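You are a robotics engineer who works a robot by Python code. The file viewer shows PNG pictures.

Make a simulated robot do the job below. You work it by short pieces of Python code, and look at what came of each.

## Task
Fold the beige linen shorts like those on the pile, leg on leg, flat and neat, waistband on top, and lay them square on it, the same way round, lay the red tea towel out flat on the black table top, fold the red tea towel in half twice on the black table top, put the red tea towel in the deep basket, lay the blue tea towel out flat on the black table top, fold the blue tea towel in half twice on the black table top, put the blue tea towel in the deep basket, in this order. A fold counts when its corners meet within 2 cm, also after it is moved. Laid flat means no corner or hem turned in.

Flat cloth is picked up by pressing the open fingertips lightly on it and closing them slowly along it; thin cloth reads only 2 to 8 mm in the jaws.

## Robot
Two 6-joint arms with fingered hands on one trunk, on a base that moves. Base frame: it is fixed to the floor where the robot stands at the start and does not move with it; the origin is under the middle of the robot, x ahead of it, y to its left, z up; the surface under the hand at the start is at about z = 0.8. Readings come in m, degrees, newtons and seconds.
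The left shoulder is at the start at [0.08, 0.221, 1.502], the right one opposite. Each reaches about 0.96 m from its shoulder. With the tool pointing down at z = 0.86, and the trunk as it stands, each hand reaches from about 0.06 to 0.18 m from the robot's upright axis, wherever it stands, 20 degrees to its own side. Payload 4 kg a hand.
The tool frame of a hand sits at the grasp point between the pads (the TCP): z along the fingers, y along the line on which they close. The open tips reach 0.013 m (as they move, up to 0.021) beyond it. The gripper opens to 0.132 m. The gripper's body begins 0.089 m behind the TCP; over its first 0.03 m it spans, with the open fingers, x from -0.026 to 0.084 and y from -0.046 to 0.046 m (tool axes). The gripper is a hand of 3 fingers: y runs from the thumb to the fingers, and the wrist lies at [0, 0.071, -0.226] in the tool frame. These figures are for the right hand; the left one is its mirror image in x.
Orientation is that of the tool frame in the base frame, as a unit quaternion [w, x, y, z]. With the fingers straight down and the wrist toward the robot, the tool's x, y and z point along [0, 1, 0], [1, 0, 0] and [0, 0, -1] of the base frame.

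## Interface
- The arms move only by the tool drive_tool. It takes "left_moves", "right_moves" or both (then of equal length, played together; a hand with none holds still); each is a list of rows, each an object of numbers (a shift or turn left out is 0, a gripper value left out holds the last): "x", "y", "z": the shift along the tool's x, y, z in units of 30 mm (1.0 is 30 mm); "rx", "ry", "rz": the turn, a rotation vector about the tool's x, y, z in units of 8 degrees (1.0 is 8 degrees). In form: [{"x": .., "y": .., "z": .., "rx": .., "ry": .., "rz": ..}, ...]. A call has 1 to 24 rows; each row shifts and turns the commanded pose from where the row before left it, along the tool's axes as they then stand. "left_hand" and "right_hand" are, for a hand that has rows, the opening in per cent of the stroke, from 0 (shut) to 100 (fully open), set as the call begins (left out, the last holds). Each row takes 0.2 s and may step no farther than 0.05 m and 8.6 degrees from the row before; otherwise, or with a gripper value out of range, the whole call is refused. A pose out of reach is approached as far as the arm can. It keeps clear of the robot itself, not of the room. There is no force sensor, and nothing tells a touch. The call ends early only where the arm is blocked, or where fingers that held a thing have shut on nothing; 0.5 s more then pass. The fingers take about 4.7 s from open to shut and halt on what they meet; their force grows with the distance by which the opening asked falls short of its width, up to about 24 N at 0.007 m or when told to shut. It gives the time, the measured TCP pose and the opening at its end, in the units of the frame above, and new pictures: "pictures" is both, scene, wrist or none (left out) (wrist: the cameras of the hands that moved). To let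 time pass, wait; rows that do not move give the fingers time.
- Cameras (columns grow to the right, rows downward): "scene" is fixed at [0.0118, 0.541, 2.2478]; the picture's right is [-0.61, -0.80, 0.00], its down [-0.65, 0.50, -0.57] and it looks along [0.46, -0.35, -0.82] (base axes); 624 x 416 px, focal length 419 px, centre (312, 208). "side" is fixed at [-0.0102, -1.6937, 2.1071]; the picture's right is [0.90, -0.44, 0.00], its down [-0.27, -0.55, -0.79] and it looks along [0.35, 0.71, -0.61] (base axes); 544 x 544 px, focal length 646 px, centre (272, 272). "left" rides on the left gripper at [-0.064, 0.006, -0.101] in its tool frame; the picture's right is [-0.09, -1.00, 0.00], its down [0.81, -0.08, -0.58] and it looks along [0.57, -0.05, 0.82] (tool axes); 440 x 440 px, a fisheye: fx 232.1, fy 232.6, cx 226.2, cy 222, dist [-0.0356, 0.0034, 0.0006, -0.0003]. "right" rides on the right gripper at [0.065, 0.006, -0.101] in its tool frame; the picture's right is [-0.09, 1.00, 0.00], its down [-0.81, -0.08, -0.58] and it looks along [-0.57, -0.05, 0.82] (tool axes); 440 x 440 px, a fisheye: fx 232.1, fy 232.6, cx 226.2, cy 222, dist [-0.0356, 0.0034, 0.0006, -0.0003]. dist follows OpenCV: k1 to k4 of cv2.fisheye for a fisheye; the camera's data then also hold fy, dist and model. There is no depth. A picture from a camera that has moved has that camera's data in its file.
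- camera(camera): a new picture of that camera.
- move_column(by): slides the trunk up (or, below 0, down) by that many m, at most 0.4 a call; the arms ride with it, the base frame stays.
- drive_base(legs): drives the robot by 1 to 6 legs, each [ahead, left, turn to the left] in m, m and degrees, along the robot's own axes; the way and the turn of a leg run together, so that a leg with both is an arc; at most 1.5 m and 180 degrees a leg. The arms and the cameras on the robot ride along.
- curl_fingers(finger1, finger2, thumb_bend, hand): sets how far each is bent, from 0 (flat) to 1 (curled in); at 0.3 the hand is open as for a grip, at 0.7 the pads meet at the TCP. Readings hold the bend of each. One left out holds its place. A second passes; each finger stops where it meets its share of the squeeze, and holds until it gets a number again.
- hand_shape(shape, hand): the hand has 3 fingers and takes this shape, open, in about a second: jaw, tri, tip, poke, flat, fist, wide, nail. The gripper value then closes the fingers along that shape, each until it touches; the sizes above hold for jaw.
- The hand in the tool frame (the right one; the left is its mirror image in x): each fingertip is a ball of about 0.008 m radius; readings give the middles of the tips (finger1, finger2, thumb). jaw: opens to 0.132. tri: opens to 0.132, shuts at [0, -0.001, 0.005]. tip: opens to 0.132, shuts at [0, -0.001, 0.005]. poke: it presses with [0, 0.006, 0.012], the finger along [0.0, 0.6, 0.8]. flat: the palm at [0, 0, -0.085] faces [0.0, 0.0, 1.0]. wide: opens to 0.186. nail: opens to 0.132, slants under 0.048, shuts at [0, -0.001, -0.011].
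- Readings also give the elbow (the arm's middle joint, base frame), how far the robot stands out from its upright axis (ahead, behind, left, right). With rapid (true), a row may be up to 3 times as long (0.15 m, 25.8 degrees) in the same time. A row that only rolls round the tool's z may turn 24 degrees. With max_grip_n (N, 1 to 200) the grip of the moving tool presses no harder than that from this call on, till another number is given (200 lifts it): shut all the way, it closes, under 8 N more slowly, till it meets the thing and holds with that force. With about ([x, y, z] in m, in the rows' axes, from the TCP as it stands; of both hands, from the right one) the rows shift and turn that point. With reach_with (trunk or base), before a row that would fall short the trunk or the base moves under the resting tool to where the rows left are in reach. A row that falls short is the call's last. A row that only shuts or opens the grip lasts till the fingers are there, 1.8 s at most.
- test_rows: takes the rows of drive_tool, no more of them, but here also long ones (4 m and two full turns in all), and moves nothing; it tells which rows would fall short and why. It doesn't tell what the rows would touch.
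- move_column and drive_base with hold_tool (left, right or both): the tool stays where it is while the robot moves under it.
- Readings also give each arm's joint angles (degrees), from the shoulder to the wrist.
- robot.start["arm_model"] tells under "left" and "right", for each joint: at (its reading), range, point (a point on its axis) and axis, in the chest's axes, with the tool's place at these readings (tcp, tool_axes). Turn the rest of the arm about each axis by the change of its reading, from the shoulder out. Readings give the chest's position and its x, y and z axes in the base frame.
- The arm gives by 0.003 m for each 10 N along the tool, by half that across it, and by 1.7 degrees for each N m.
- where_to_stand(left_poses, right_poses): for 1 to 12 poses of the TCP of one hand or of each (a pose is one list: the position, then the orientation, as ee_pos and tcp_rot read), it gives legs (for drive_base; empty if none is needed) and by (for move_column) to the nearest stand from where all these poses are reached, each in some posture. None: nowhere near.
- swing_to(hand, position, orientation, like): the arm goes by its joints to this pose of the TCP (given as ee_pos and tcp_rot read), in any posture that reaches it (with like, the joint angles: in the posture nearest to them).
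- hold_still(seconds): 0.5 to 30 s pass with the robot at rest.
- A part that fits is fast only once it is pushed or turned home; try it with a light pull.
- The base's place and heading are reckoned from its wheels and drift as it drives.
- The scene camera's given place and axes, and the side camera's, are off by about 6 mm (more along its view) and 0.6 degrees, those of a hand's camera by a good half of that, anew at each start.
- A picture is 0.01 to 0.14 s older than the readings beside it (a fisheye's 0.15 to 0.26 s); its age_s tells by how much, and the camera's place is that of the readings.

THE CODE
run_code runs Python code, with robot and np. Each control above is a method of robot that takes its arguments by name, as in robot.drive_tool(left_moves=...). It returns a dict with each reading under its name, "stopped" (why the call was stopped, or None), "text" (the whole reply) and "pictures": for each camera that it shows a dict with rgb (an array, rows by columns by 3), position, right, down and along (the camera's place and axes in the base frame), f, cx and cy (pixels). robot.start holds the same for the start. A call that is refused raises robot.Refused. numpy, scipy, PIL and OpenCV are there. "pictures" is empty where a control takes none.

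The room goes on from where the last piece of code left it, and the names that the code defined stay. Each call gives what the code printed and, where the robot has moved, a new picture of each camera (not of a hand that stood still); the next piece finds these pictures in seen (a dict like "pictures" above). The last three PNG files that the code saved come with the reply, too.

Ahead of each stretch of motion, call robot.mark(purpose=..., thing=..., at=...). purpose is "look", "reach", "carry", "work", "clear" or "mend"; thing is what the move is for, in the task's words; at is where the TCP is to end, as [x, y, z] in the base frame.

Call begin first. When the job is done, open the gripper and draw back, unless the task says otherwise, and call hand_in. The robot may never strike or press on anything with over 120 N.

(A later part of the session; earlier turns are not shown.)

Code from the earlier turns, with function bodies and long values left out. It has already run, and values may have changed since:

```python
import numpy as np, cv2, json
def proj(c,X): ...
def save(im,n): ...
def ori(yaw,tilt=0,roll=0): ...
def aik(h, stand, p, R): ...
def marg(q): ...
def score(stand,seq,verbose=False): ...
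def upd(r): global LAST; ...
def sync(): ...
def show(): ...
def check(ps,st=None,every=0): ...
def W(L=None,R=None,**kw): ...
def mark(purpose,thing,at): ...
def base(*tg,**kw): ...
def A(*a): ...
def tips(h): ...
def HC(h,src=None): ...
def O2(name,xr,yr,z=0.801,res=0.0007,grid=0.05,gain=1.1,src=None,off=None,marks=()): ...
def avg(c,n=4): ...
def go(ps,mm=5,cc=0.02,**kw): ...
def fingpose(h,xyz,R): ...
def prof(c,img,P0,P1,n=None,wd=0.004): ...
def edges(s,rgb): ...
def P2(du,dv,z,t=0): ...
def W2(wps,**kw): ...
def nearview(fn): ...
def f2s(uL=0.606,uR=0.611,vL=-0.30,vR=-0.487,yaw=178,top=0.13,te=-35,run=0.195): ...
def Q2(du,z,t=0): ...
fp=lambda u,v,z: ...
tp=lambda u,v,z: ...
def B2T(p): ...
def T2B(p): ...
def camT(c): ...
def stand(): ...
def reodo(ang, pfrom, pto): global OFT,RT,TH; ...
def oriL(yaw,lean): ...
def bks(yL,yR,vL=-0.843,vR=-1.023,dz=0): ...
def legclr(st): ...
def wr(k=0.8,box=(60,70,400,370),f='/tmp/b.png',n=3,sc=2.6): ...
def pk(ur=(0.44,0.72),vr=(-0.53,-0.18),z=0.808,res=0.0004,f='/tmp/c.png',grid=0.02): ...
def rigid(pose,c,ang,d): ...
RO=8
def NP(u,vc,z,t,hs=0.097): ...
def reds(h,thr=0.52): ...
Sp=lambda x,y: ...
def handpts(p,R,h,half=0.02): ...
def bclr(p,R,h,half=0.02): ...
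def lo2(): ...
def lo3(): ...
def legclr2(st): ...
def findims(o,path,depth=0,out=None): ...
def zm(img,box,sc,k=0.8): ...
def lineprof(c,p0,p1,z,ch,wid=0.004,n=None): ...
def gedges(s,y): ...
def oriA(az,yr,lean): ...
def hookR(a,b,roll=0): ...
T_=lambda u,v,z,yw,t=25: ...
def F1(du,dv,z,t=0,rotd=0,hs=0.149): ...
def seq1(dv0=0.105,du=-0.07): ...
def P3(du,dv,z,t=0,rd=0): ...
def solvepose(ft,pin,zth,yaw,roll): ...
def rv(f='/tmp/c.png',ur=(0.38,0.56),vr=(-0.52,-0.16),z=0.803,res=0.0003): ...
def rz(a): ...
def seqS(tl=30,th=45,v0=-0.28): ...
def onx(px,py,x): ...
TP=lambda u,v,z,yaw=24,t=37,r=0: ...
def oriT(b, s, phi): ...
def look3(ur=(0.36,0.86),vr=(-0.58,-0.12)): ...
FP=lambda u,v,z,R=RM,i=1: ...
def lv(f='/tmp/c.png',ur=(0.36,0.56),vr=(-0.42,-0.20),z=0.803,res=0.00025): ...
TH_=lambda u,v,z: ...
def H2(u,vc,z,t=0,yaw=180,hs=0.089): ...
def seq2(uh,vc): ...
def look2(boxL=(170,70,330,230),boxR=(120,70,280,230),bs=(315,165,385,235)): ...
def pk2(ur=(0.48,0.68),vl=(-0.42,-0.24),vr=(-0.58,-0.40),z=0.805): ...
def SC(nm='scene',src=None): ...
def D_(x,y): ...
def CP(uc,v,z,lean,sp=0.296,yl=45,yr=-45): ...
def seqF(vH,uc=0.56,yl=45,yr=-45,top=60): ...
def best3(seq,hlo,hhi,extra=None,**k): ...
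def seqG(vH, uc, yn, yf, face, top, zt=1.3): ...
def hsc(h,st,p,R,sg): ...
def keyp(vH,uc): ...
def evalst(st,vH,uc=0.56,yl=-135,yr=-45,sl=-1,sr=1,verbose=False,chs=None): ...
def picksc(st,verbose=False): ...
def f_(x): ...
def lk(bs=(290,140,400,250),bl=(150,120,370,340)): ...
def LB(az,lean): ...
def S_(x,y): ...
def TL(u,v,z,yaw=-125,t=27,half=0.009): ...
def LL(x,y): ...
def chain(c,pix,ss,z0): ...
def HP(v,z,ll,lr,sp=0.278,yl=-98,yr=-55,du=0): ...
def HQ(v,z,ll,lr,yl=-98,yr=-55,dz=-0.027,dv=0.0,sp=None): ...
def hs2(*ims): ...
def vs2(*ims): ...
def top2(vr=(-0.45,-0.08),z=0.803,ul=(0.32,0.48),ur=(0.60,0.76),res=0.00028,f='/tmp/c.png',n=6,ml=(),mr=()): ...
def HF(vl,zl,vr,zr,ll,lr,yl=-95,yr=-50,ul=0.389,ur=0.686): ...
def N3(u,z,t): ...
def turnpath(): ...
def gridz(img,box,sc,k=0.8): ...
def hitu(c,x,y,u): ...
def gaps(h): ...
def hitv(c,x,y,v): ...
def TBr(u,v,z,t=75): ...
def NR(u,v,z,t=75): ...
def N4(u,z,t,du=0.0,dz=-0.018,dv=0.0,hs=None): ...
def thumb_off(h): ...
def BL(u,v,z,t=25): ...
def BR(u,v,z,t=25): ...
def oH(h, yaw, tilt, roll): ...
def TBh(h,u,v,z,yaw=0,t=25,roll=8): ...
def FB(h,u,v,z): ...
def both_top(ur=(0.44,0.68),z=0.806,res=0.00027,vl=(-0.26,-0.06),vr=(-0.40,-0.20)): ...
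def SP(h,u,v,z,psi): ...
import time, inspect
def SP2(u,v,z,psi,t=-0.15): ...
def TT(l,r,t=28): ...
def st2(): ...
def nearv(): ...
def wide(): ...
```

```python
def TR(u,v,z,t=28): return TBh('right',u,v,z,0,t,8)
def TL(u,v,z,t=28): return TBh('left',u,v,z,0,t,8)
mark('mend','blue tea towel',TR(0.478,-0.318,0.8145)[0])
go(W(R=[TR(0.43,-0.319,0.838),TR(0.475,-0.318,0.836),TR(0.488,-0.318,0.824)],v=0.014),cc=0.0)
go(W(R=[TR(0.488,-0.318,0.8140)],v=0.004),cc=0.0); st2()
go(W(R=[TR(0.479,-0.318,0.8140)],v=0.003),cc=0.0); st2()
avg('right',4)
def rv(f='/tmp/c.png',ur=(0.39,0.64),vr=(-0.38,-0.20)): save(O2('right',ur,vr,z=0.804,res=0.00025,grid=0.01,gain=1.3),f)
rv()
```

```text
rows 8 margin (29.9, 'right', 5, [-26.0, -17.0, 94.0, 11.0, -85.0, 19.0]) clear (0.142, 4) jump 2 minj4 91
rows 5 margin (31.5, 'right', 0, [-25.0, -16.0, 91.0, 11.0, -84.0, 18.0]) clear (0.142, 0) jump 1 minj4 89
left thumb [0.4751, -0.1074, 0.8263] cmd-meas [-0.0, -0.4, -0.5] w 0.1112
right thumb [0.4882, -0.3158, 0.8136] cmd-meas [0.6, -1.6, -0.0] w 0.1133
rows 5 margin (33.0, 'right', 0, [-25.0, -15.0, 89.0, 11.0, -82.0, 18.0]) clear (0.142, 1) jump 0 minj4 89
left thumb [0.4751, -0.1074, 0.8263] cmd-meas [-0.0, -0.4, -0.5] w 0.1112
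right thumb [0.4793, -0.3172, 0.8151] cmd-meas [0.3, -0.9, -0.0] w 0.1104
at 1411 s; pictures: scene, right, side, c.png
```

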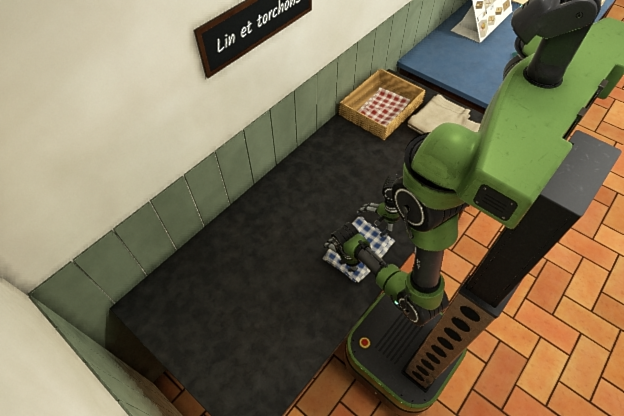

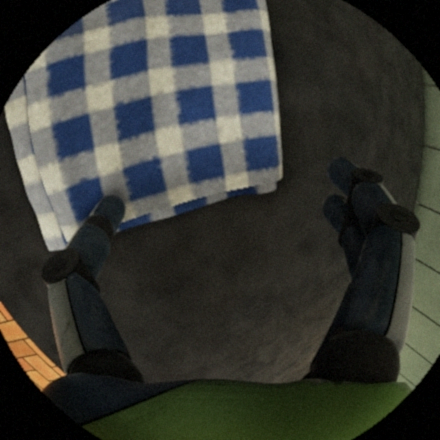

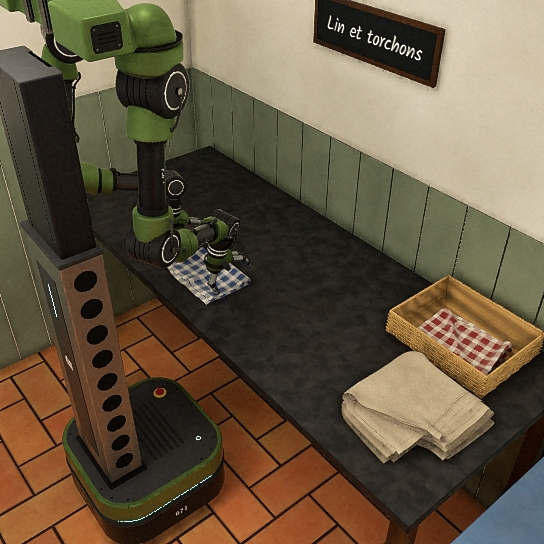

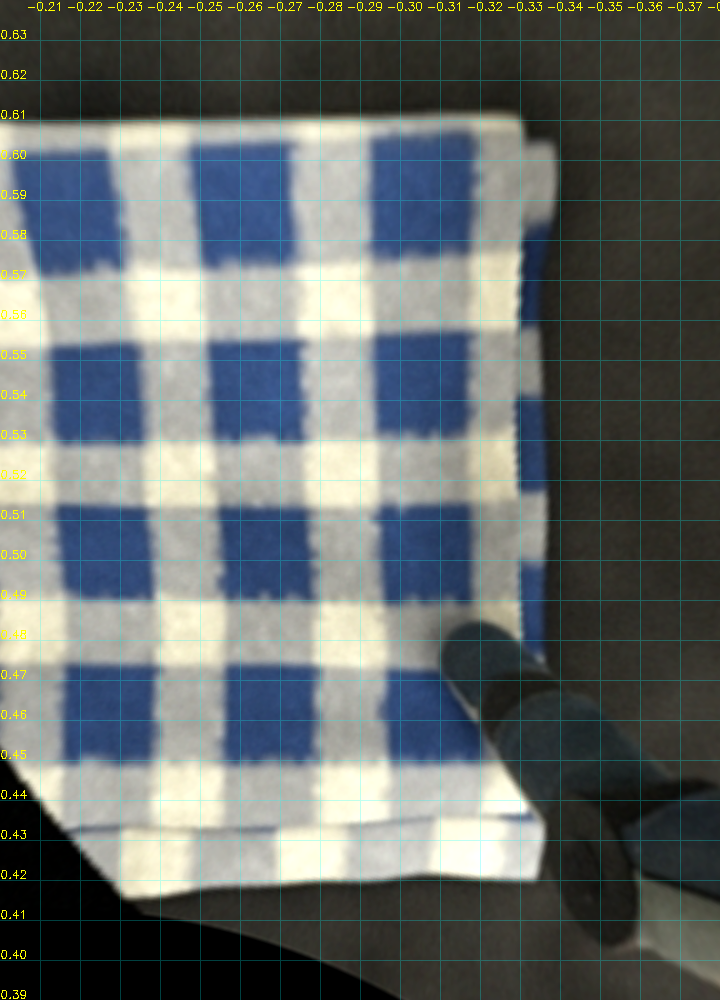

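```python
import itertools
def NRp(u,v,z,t,roll=RO,yaw=0): return (A(u,v,z),ori(yaw,t,roll))
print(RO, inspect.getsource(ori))
res=[]
for bu,bv,ch in itertools.product((-0.30,-0.25,-0.219,-0.18,-0.14,-0.10),(-0.237,-0.20),(1.35,1.40,1.453,1.50)):
    st=(bu,bv,0,ch)
    Lt=TL(0.37,-0.107,0.812,40)
    s1=score(st,[(Lt,NRp(0.32,-0.315,0.798,75)),(Lt,NRp(0.37,-0.315,0.87,62))])
    s2=score(st,[(TL(0.37,-0.107,0.812,40),TR(0.37,-0.317,0.812,40))])
    s3=score(st,[NP(0.33,-0.21,0.775,75,0.1005),NP(0.385,-0.21,0.925,63,0.1005),NP(0.43,-0.21,1.085,57,0.1005)])
    q,pt=aik('right',st,*NRp(0.33,-0.29,0.705,95)); s4=marg(q)
    res.append((min(s1,s2,s3,s4),bu,bv,ch,round(s1,1),round(s2,1),round(s3,1),round(s4,1),q.round(0).tolist(),pt[1].round(2).tolist()))
res.sort(reverse=True)
for r in res[:12]: print(r)
```

```text
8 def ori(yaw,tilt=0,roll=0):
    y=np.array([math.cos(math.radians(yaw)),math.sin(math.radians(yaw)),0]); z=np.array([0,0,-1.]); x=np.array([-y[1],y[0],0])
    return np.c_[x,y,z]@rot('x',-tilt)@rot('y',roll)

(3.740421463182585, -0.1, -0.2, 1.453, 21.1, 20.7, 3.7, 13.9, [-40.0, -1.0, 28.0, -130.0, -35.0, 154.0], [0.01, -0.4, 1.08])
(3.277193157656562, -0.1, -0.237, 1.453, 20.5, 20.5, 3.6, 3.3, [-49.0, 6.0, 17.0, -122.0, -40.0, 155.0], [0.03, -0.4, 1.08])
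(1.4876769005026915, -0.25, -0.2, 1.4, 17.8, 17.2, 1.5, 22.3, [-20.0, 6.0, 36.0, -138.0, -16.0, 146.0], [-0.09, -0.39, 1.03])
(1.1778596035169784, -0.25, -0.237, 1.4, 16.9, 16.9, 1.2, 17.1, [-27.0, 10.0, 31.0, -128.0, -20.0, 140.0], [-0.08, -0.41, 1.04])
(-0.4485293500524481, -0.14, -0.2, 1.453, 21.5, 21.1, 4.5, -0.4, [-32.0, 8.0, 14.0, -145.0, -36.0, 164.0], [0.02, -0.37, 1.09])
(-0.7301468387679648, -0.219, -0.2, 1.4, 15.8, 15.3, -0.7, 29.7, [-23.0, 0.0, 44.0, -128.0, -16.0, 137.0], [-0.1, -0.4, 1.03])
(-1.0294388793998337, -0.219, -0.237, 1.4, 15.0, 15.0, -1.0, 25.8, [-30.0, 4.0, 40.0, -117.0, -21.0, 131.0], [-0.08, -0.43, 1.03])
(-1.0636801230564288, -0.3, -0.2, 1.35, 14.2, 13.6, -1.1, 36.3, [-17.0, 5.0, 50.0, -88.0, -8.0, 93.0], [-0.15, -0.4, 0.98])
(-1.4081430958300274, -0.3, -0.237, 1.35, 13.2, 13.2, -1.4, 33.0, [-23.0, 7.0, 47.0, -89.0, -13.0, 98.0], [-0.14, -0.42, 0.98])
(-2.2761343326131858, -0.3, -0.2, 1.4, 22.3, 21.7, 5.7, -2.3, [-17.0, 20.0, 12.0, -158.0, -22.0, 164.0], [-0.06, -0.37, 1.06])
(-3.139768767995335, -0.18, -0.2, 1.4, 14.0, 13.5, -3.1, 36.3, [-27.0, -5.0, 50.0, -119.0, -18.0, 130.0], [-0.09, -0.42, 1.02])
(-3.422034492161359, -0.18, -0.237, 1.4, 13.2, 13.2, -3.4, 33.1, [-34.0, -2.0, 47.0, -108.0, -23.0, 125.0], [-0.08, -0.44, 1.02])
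at 1411 s; pictures: none, as the robot has not moved
```

```python
mark('carry','blue tea towel',TR(0.40,-0.312,0.8105)[0])
go(W2([(TL(0.484,-0.110,0.825),TR(0.481,-0.317,0.824)),(TL(0.495,-0.113,0.820),TR(0.498,-0.312,0.822))],v=0.008),cc=0.0)
go(W2([(TL(0.495,-0.113,0.8100),TR(0.498,-0.312,0.8108))],v=0.004),cc=0.0); st2()
go(W2([(TL(0.43,-0.113,0.8100),TR(0.432,-0.312,0.8108))],v=0.010),cc=0.0); st2()
for c in ('left','right'): avg(c,4)
def wide(ur=(0.30,0.58),z=0.804):
    a=O2('left',ur,(-0.24,-0.04),z=z,res=0.0003,grid=0.02,gain=1.3); b=O2('right',ur,(-0.40,-0.20),z=z,res=0.0003,grid=0.02,gain=1.3); save(hs2(a,b),'/tmp/a.png')
wide()
```

```text
rows 6 margin (30.2, 'left', 1, [-15.0, -19.0, 94.0, 9.0, -85.0, 9.0]) clear (0.131, 5) jump 1 minj4 89
rows 5 margin (30.8, 'left', 0, [-15.0, -17.0, 91.0, 9.0, -84.0, 9.0]) clear (0.131, 4) jump 1 minj4 87
left thumb [0.4945, -0.1113, 0.8116] cmd-meas [0.8, -0.7, -0.9] w 0.1107
right thumb [0.4972, -0.3106, 0.8131] cmd-meas [0.6, -1.3, -0.4] w 0.1102
rows 9 margin (32.4, 'left', 0, [-15.0, -17.0, 90.0, 9.0, -83.0, 9.0]) clear (0.131, 8) jump 1 minj4 87
left thumb [0.4299, -0.1118, 0.8118] cmd-meas [0.4, -0.3, -1.2] w 0.1117
right thumb [0.4305, -0.3103, 0.8119] cmd-meas [0.9, -2.0, -0.7] w 0.112
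at 1416 s; pictures: scene, right, left, side, a.png
```

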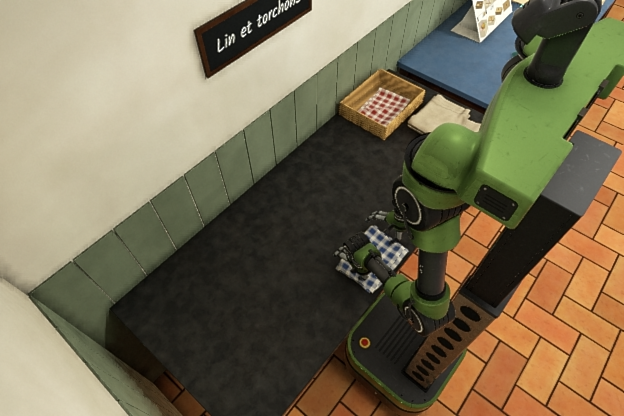

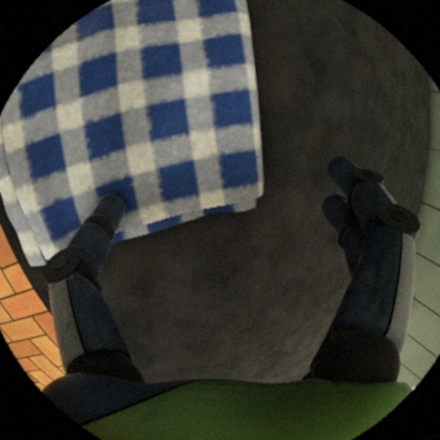

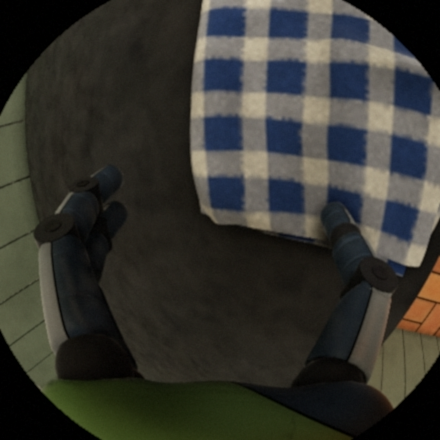

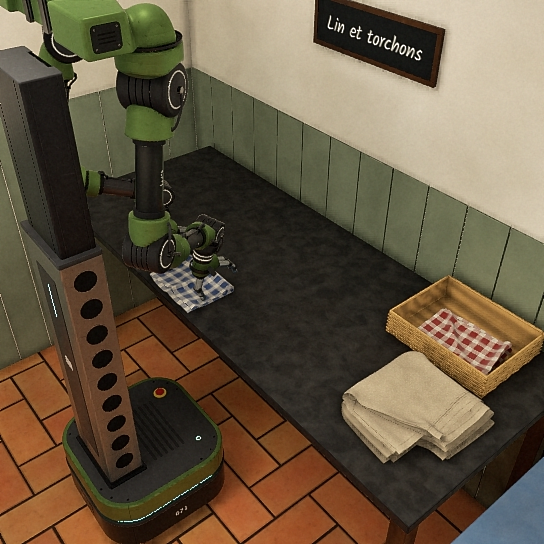

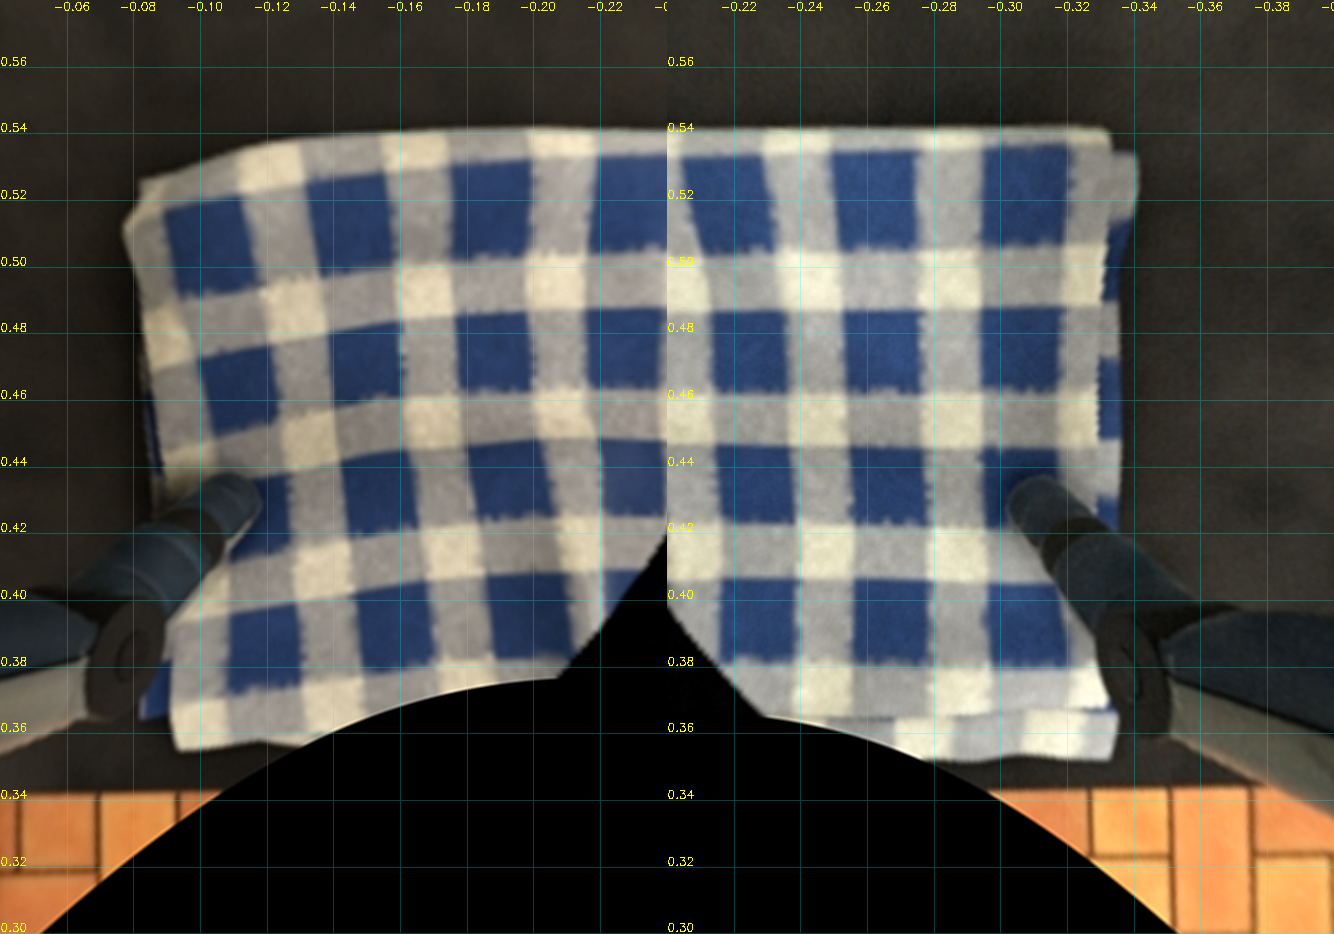

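```python
go(W2([(TL(0.365,-0.113,0.8102),TR(0.366,-0.312,0.8110))],v=0.008),cc=0.0); st2()
mark('clear','blue tea towel',TR(0.36,-0.312,0.85)[0])
go(W2([(TL(0.365,-0.113,0.820),TR(0.366,-0.312,0.821)),(TL(0.355,-0.113,0.85),TR(0.355,-0.312,0.85))],v=0.010),cc=0.0); st2()
for c in ('left','right'): avg(c,4)
wide((0.28,0.52)); wr(box=(0,0,440,440),sc=1.8)
```

```text
rows 10 margin (32.8, 'left', 9, [-30.0, -33.0, 99.0, 12.0, -74.0, 22.0]) clear (0.131, 9) jump 2 minj4 93
left thumb [0.3644, -0.1122, 0.812] cmd-meas [0.9, 0.1, -1.1] w 0.1117
right thumb [0.3649, -0.3106, 0.8124] cmd-meas [1.6, -1.7, -0.4] w 0.1118
rows 6 margin (28.9, 'left', 5, [-32.0, -37.0, 108.0, 12.0, -78.0, 25.0]) clear (0.131, 5) jump 2 minj4 98
left thumb [0.3545, -0.112, 0.8507] cmd-meas [0.9, -0.0, -0.2] w 0.1118
right thumb [0.3546, -0.3112, 0.8506] cmd-meas [1.0, -0.9, 0.1] w 0.1117
at 1422 s; pictures: scene, right, left, side, a.png, b.png
```

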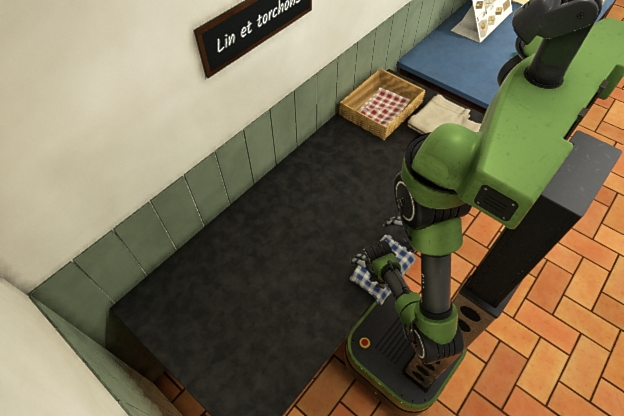

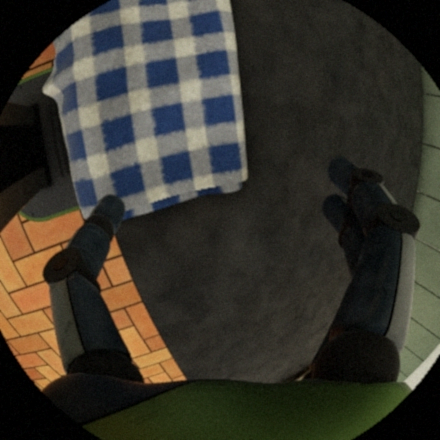

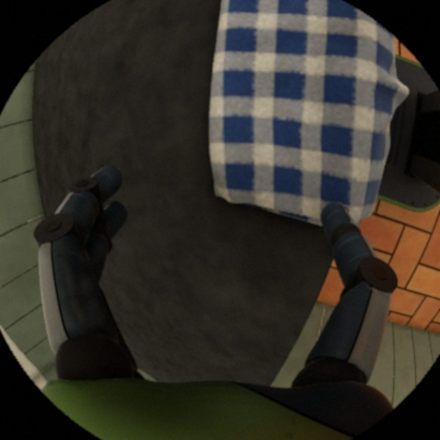

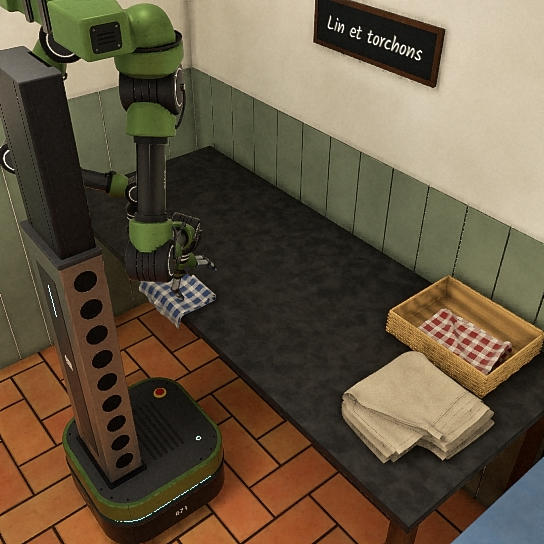

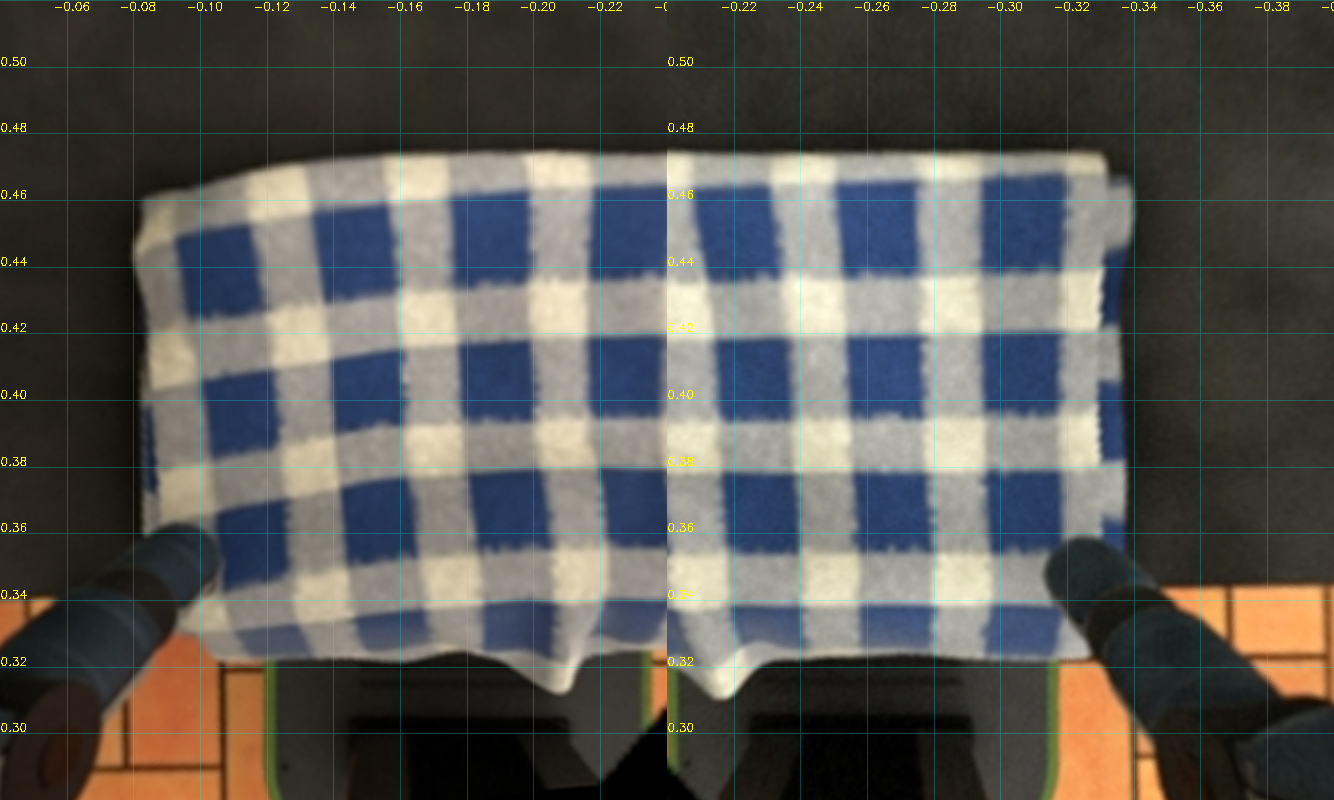

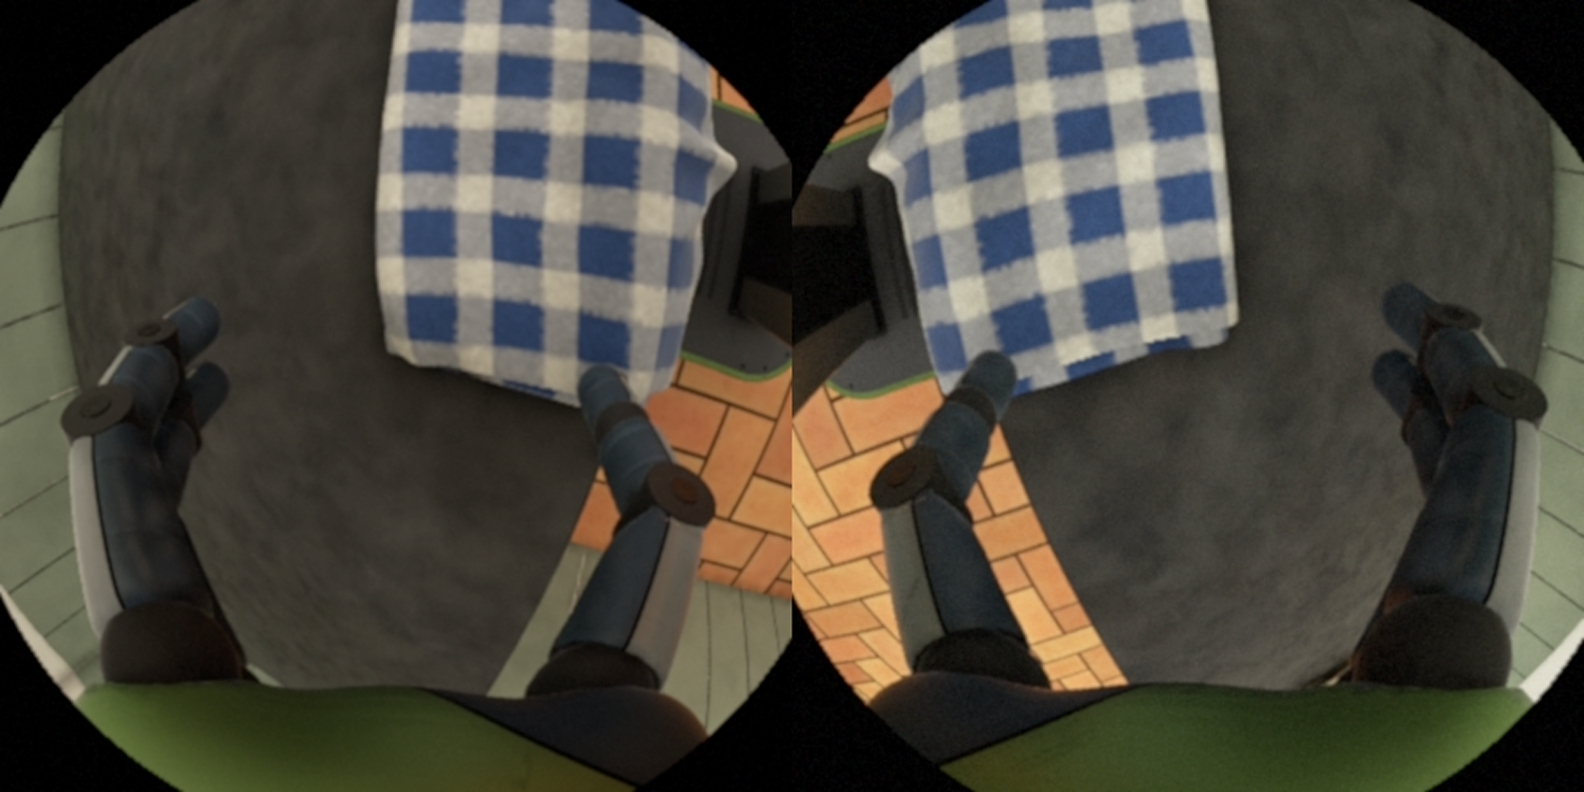

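```python
VC=-0.211; H3=0.098
mark('reach','blue tea towel',(0.26,VC-H3,0.79))
base((-0.219,VC,0))
upd(robot.move_column(by=round(1.453-stand()[3],3))); sync(); show()
ps=W2([N3(0.13,0.785,52),N3(0.225,0.79,75)],v=0.03,w=7.5); check(ps,every=2)
```

```text
legs [[-0.4032, 0.025, 0.2]] -> [-0.223, -0.212, -0.1, 1.582]
t 1426.7 stand [-0.223, -0.212, -0.1, 1.454]
left [0.0035, -0.0878, 0.7567] (-3.9, 28.6, -6.0) cmd-meas [0.0, 0.0, 0.0] w 0.1118 bend [0.36, 0.36, 0.36] q [-32.1, -36.0, 0.0, 108.2, 11.6, -79.5, 24.8]
right [0.0039, -0.2874, 0.756] (3.8, 28.3, 6.3) cmd-meas [0.0, 0.0, 0.0] w 0.1117 bend [0.36, 0.36, 0.36] q [-46.6, -31.5, 0.0, 106.1, 13.5, -79.0, 38.8]
0 {'left': [-33.0, -36.0, 109.0, 11.0, -77.0, 26.0], 'right': [-46.0, -32.0, 107.0, 12.0, -77.0, 38.0]} 0.129
2 {'left': [-34.0, -34.0, 108.0, 6.0, -71.0, 28.0], 'right': [-39.0, -32.0, 107.0, 6.0, -72.0, 33.0]} 0.127
4 {'left': [-34.0, -31.0, 105.0, -0.0, -63.0, 28.0], 'right': [-34.0, -31.0, 105.0, -0.0, -63.0, 29.0]} 0.126
6 {'left': [-31.0, -28.0, 99.0, -7.0, -50.0, 28.0], 'right': [-32.0, -27.0, 99.0, -7.0, -50.0, 29.0]} 0.126
8 {'left': [-29.0, -23.0, 90.0, -17.0, -36.0, 33.0], 'right': [-29.0, -23.0, 90.0, -17.0, -36.0, 33.0]} 0.126
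9 {'left': [-28.0, -22.0, 88.0, -19.0, -32.0, 35.0], 'right': [-29.0, -22.0, 88.0, -20.0, -33.0, 35.0]} 0.126
rows 10 margin (29.6, 'left', 0, [-33.0, -36.0, 109.0, 11.0, -77.0, 26.0]) clear (0.126, 4) jump 8 minj4 88
at 1427 s; pictures: scene, right, left, side
```

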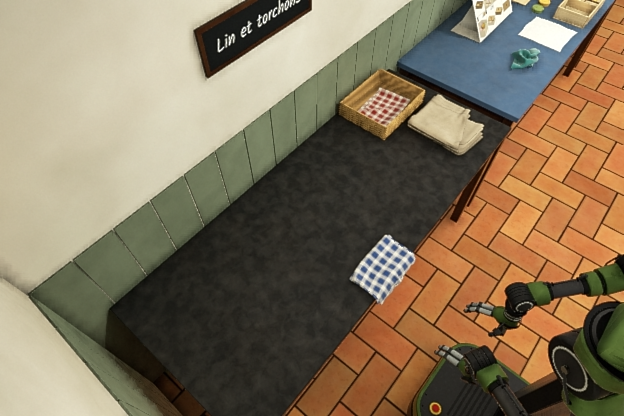

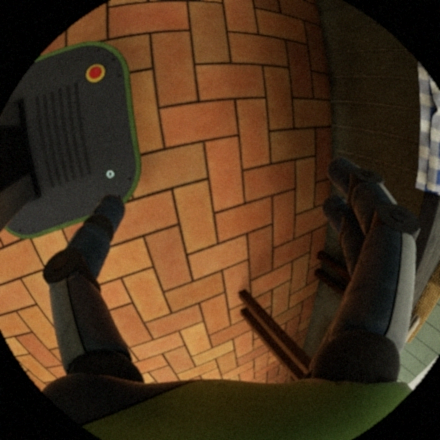

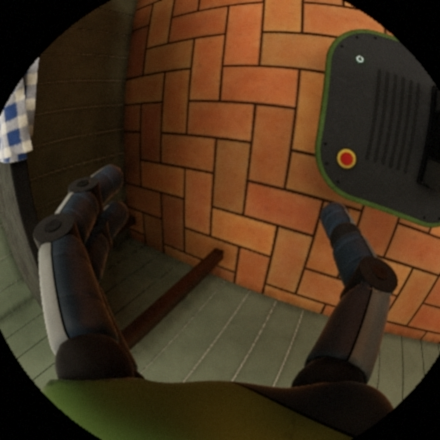

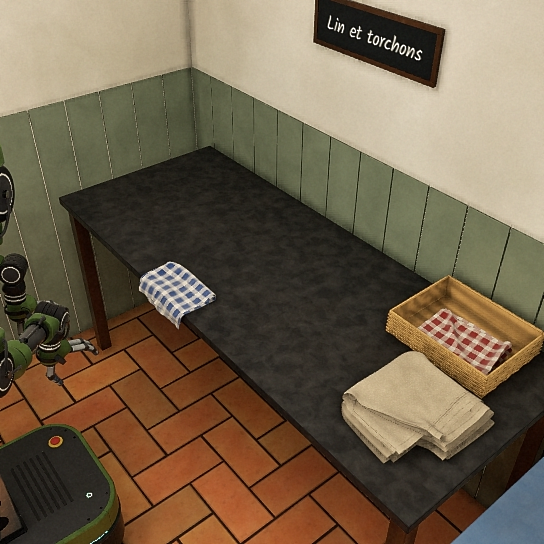

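```python
ps=W2([N3(0.13,0.765,52),N3(0.245,0.765,75)],v=0.03,w=7.5); go(ps); show()
for c in ('left','right'): avg(c,4)
def front(h,vr,zr=(0.72,0.83),u=0.325,res=0.00022,gain=1.3):
    c=HC(h); vs=np.arange(vr[1],vr[0],-res); zs=np.arange(zr[1],zr[0],-res)
    Vv,Zz=np.meshgrid(vs,zs); Pts=np.stack([np.full_like(Vv,u),Vv,Zz],-1).reshape(-1,3)
    px=proj(c,Pts); px=np.asarray(px).reshape(len(zs),len(vs),2).astype(np.float32)
    im=cv2.remap(c['rgb'],px[...,0],px[...,1],cv2.INTER_CUBIC); im=np.clip(im*gain,0,255).astype(np.uint8)
    ov=im.copy()
    for v in np.arange(np.ceil(vr[0]*100)/100,vr[1],0.01):
        x=int((vr[1]-v)/res); cv2.line(ov,(x,0),(x,im.shape[0]),(0,255,200),1); cv2.putText(im,'%.2f'%v,(x-18,12),0,0.38,(255,255,0),1)
    for z in np.arange(np.ceil(zr[0]*100)/100,zr[1],0.01):
        y=int((zr[1]-z)/res); cv2.line(ov,(0,y),(im.shape[1],y),(0,255,200),1); cv2.putText(im,'%.2f'%z,(0,y),0,0.38,(255,255,0),1)
    return cv2.addWeighted(im,0.8,ov,0.2,0)
wr(box=(0,0,440,440),sc=1.8)
```

```text
rows 10 margin (29.8, 'left', 0, [-34.0, -36.0, 108.0, 10.0, -76.0, 26.0]) clear (0.126, 3) jump 7 minj4 80
t 1429.2 stand [-0.223, -0.212, -0.1, 1.454]
left [0.2453, -0.1133, 0.7637] (-7.9, 75.0, -0.6) cmd-meas [-0.3, 0.3, 1.3] w 0.1118 bend [0.36, 0.36, 0.36] q [-24.9, -16.9, 0.0, 79.2, -16.5, -29.0, 29.9]
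right [0.2448, -0.3086, 0.7637] (8.0, 74.9, 0.6) cmd-meas [0.2, -0.4, 1.3] w 0.1117 bend [0.36, 0.36, 0.36] q [-25.6, -16.8, 0.0, 79.1, -17.0, -29.3, 30.5]
at 1429 s; pictures: scene, right, left, side, b.png
```

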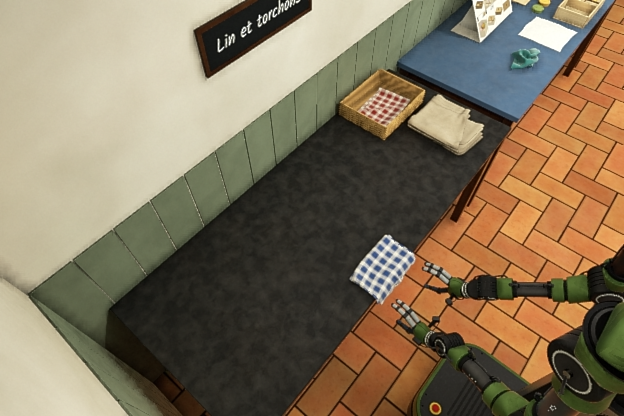

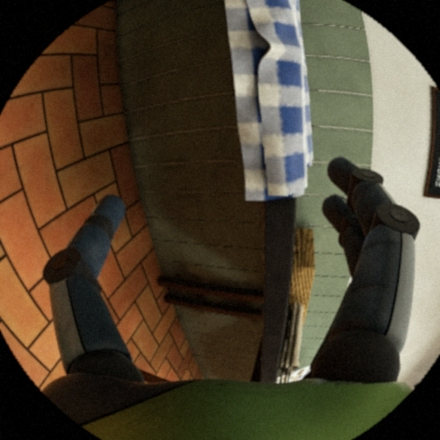

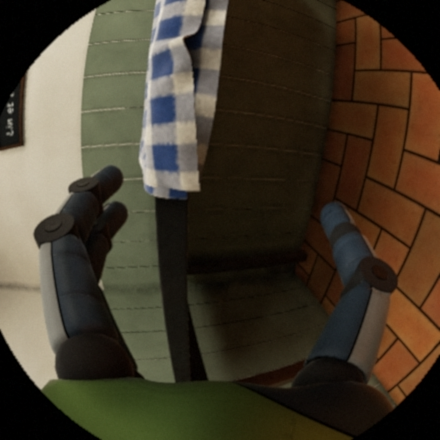

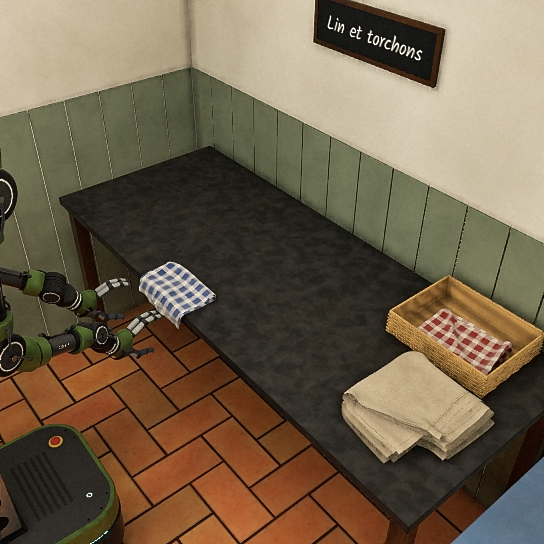

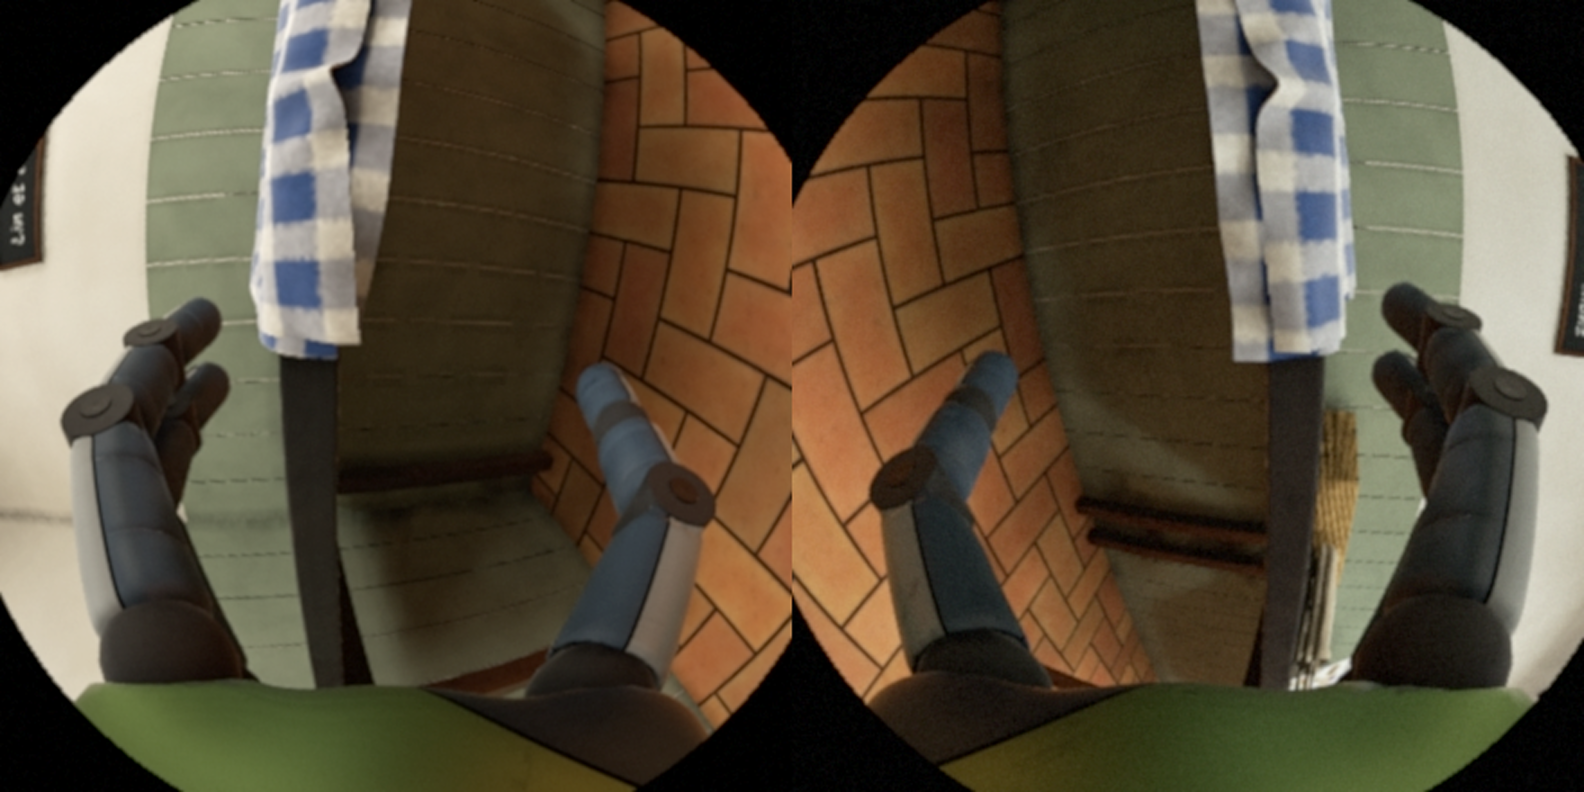

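```python
a=front('left',(-0.27,-0.06),u=0.325,res=0.00028); b=front('right',(-0.37,-0.16),u=0.325,res=0.00028)
save(np.vstack([a[:,:750],b[:,:750]]),'/tmp/a.png')
save(np.hstack([zm(seen['left']['rgb'],(130,0,250,220),5,1.0),zm(seen['right']['rgb'],(215,0,335,220),5,1.0)]),'/tmp/b.png')
```

```text
at 1429 s; pictures: a.png, b.png
```

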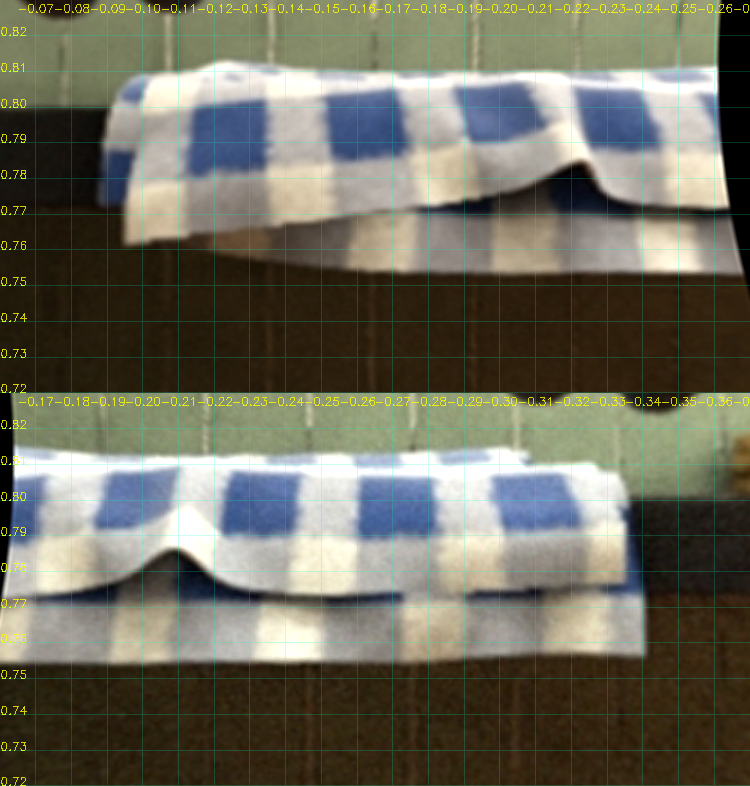

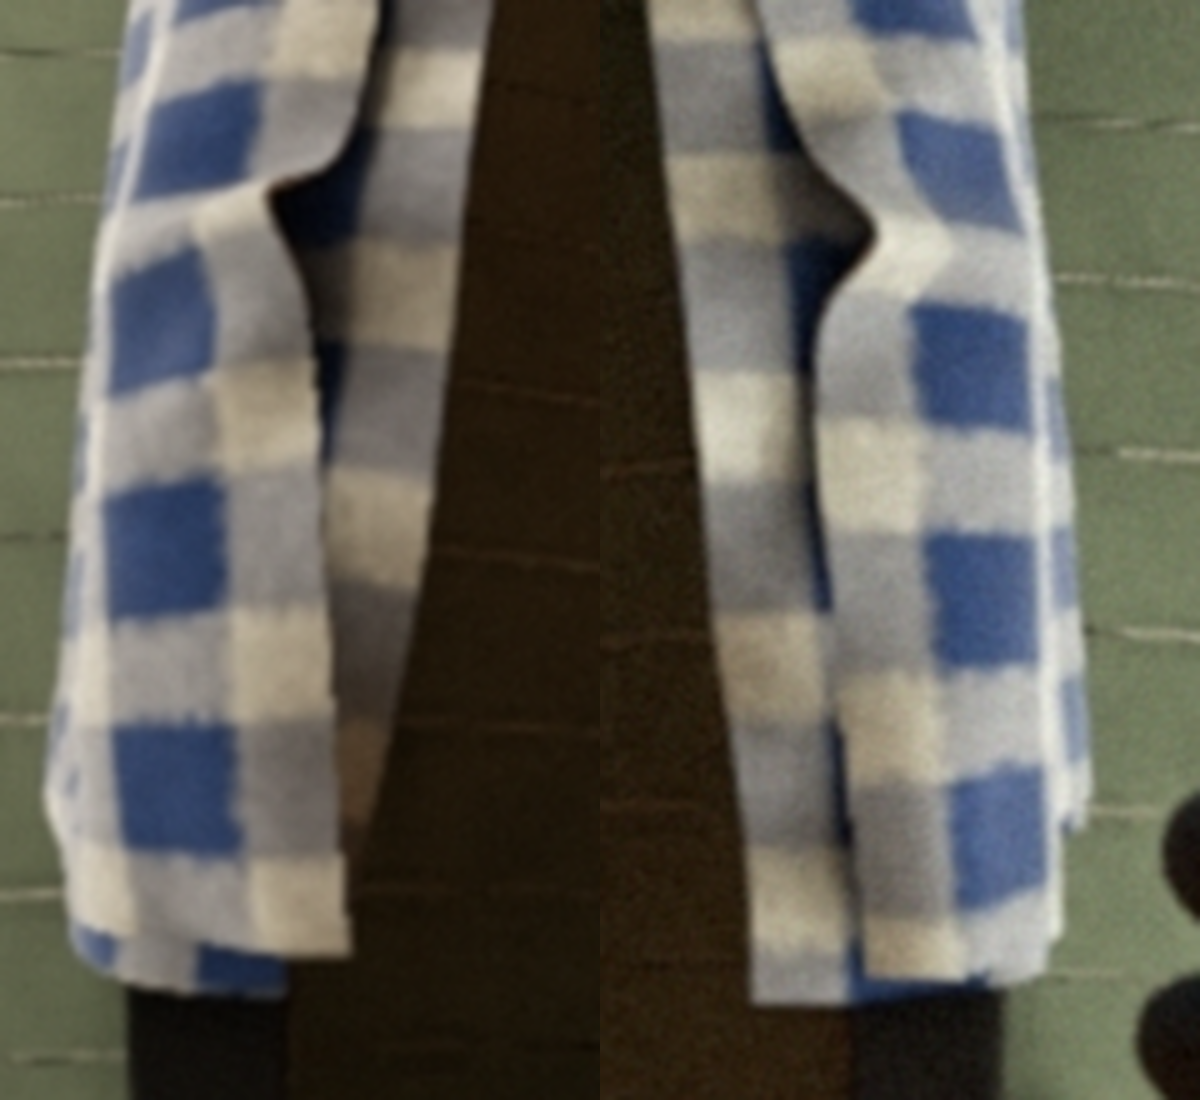

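```python
L_1=dict(seen['left']); R_1=dict(seen['right'])
go(W2([N3(0.300,0.766,75)],v=0.02))
for c in ('left','right'): avg(c,4)
show(); print(tips('left').round(4),tips('right').round(4))
a=front('left',(-0.27,-0.06),u=0.320,res=0.00028); b=front('right',(-0.37,-0.16),u=0.320,res=0.00028)
L_2=dict(seen['left']); R_2=dict(seen['right']); seen['left']=L_1; seen['right']=R_1
a1=front('left',(-0.27,-0.06),u=0.320,res=0.00028); b1=front('right',(-0.37,-0.16),u=0.320,res=0.00028)
seen['left']=L_2; seen['right']=R_2
save(np.vstack([np.hstack([a1[:,:750],b1[:,:750]]),np.hstack([a[:,:750],b[:,:750]])]),'/tmp/a.png')
```

```text
rows 5 margin (49.0, 'left', 0, [-25.0, -17.0, 79.0, -18.0, -28.0, 31.0]) clear (0.126, 0) jump 3 minj4 74
t 1430.8 stand [-0.223, -0.212, -0.1, 1.453]
left [0.3002, -0.1133, 0.7648] (-7.9, 74.9, -0.6) cmd-meas [-0.2, 0.3, 1.2] w 0.1118 bend [0.36, 0.36, 0.36] q [-19.9, -9.9, 0.0, 73.6, -10.3, -29.4, 20.2]
right [0.3, -0.3091, 0.7645] (7.9, 74.8, 0.5) cmd-meas [-0.0, 0.1, 1.5] w 0.1117 bend [0.36, 0.36, 0.36] q [-20.3, -9.7, 0.0, 73.5, -10.8, -29.6, 20.7]
[[ 0.3207 -0.1257  0.8259]
 [ 0.3238 -0.102   0.8252]
 [ 0.2872 -0.1139  0.7012]] [[ 0.3197 -0.2967  0.8251]
 [ 0.3236 -0.3207  0.8248]
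 [ 0.2868 -0.3087  0.7005]]
at 1431 s; pictures: scene, right, left, side, a.png
```

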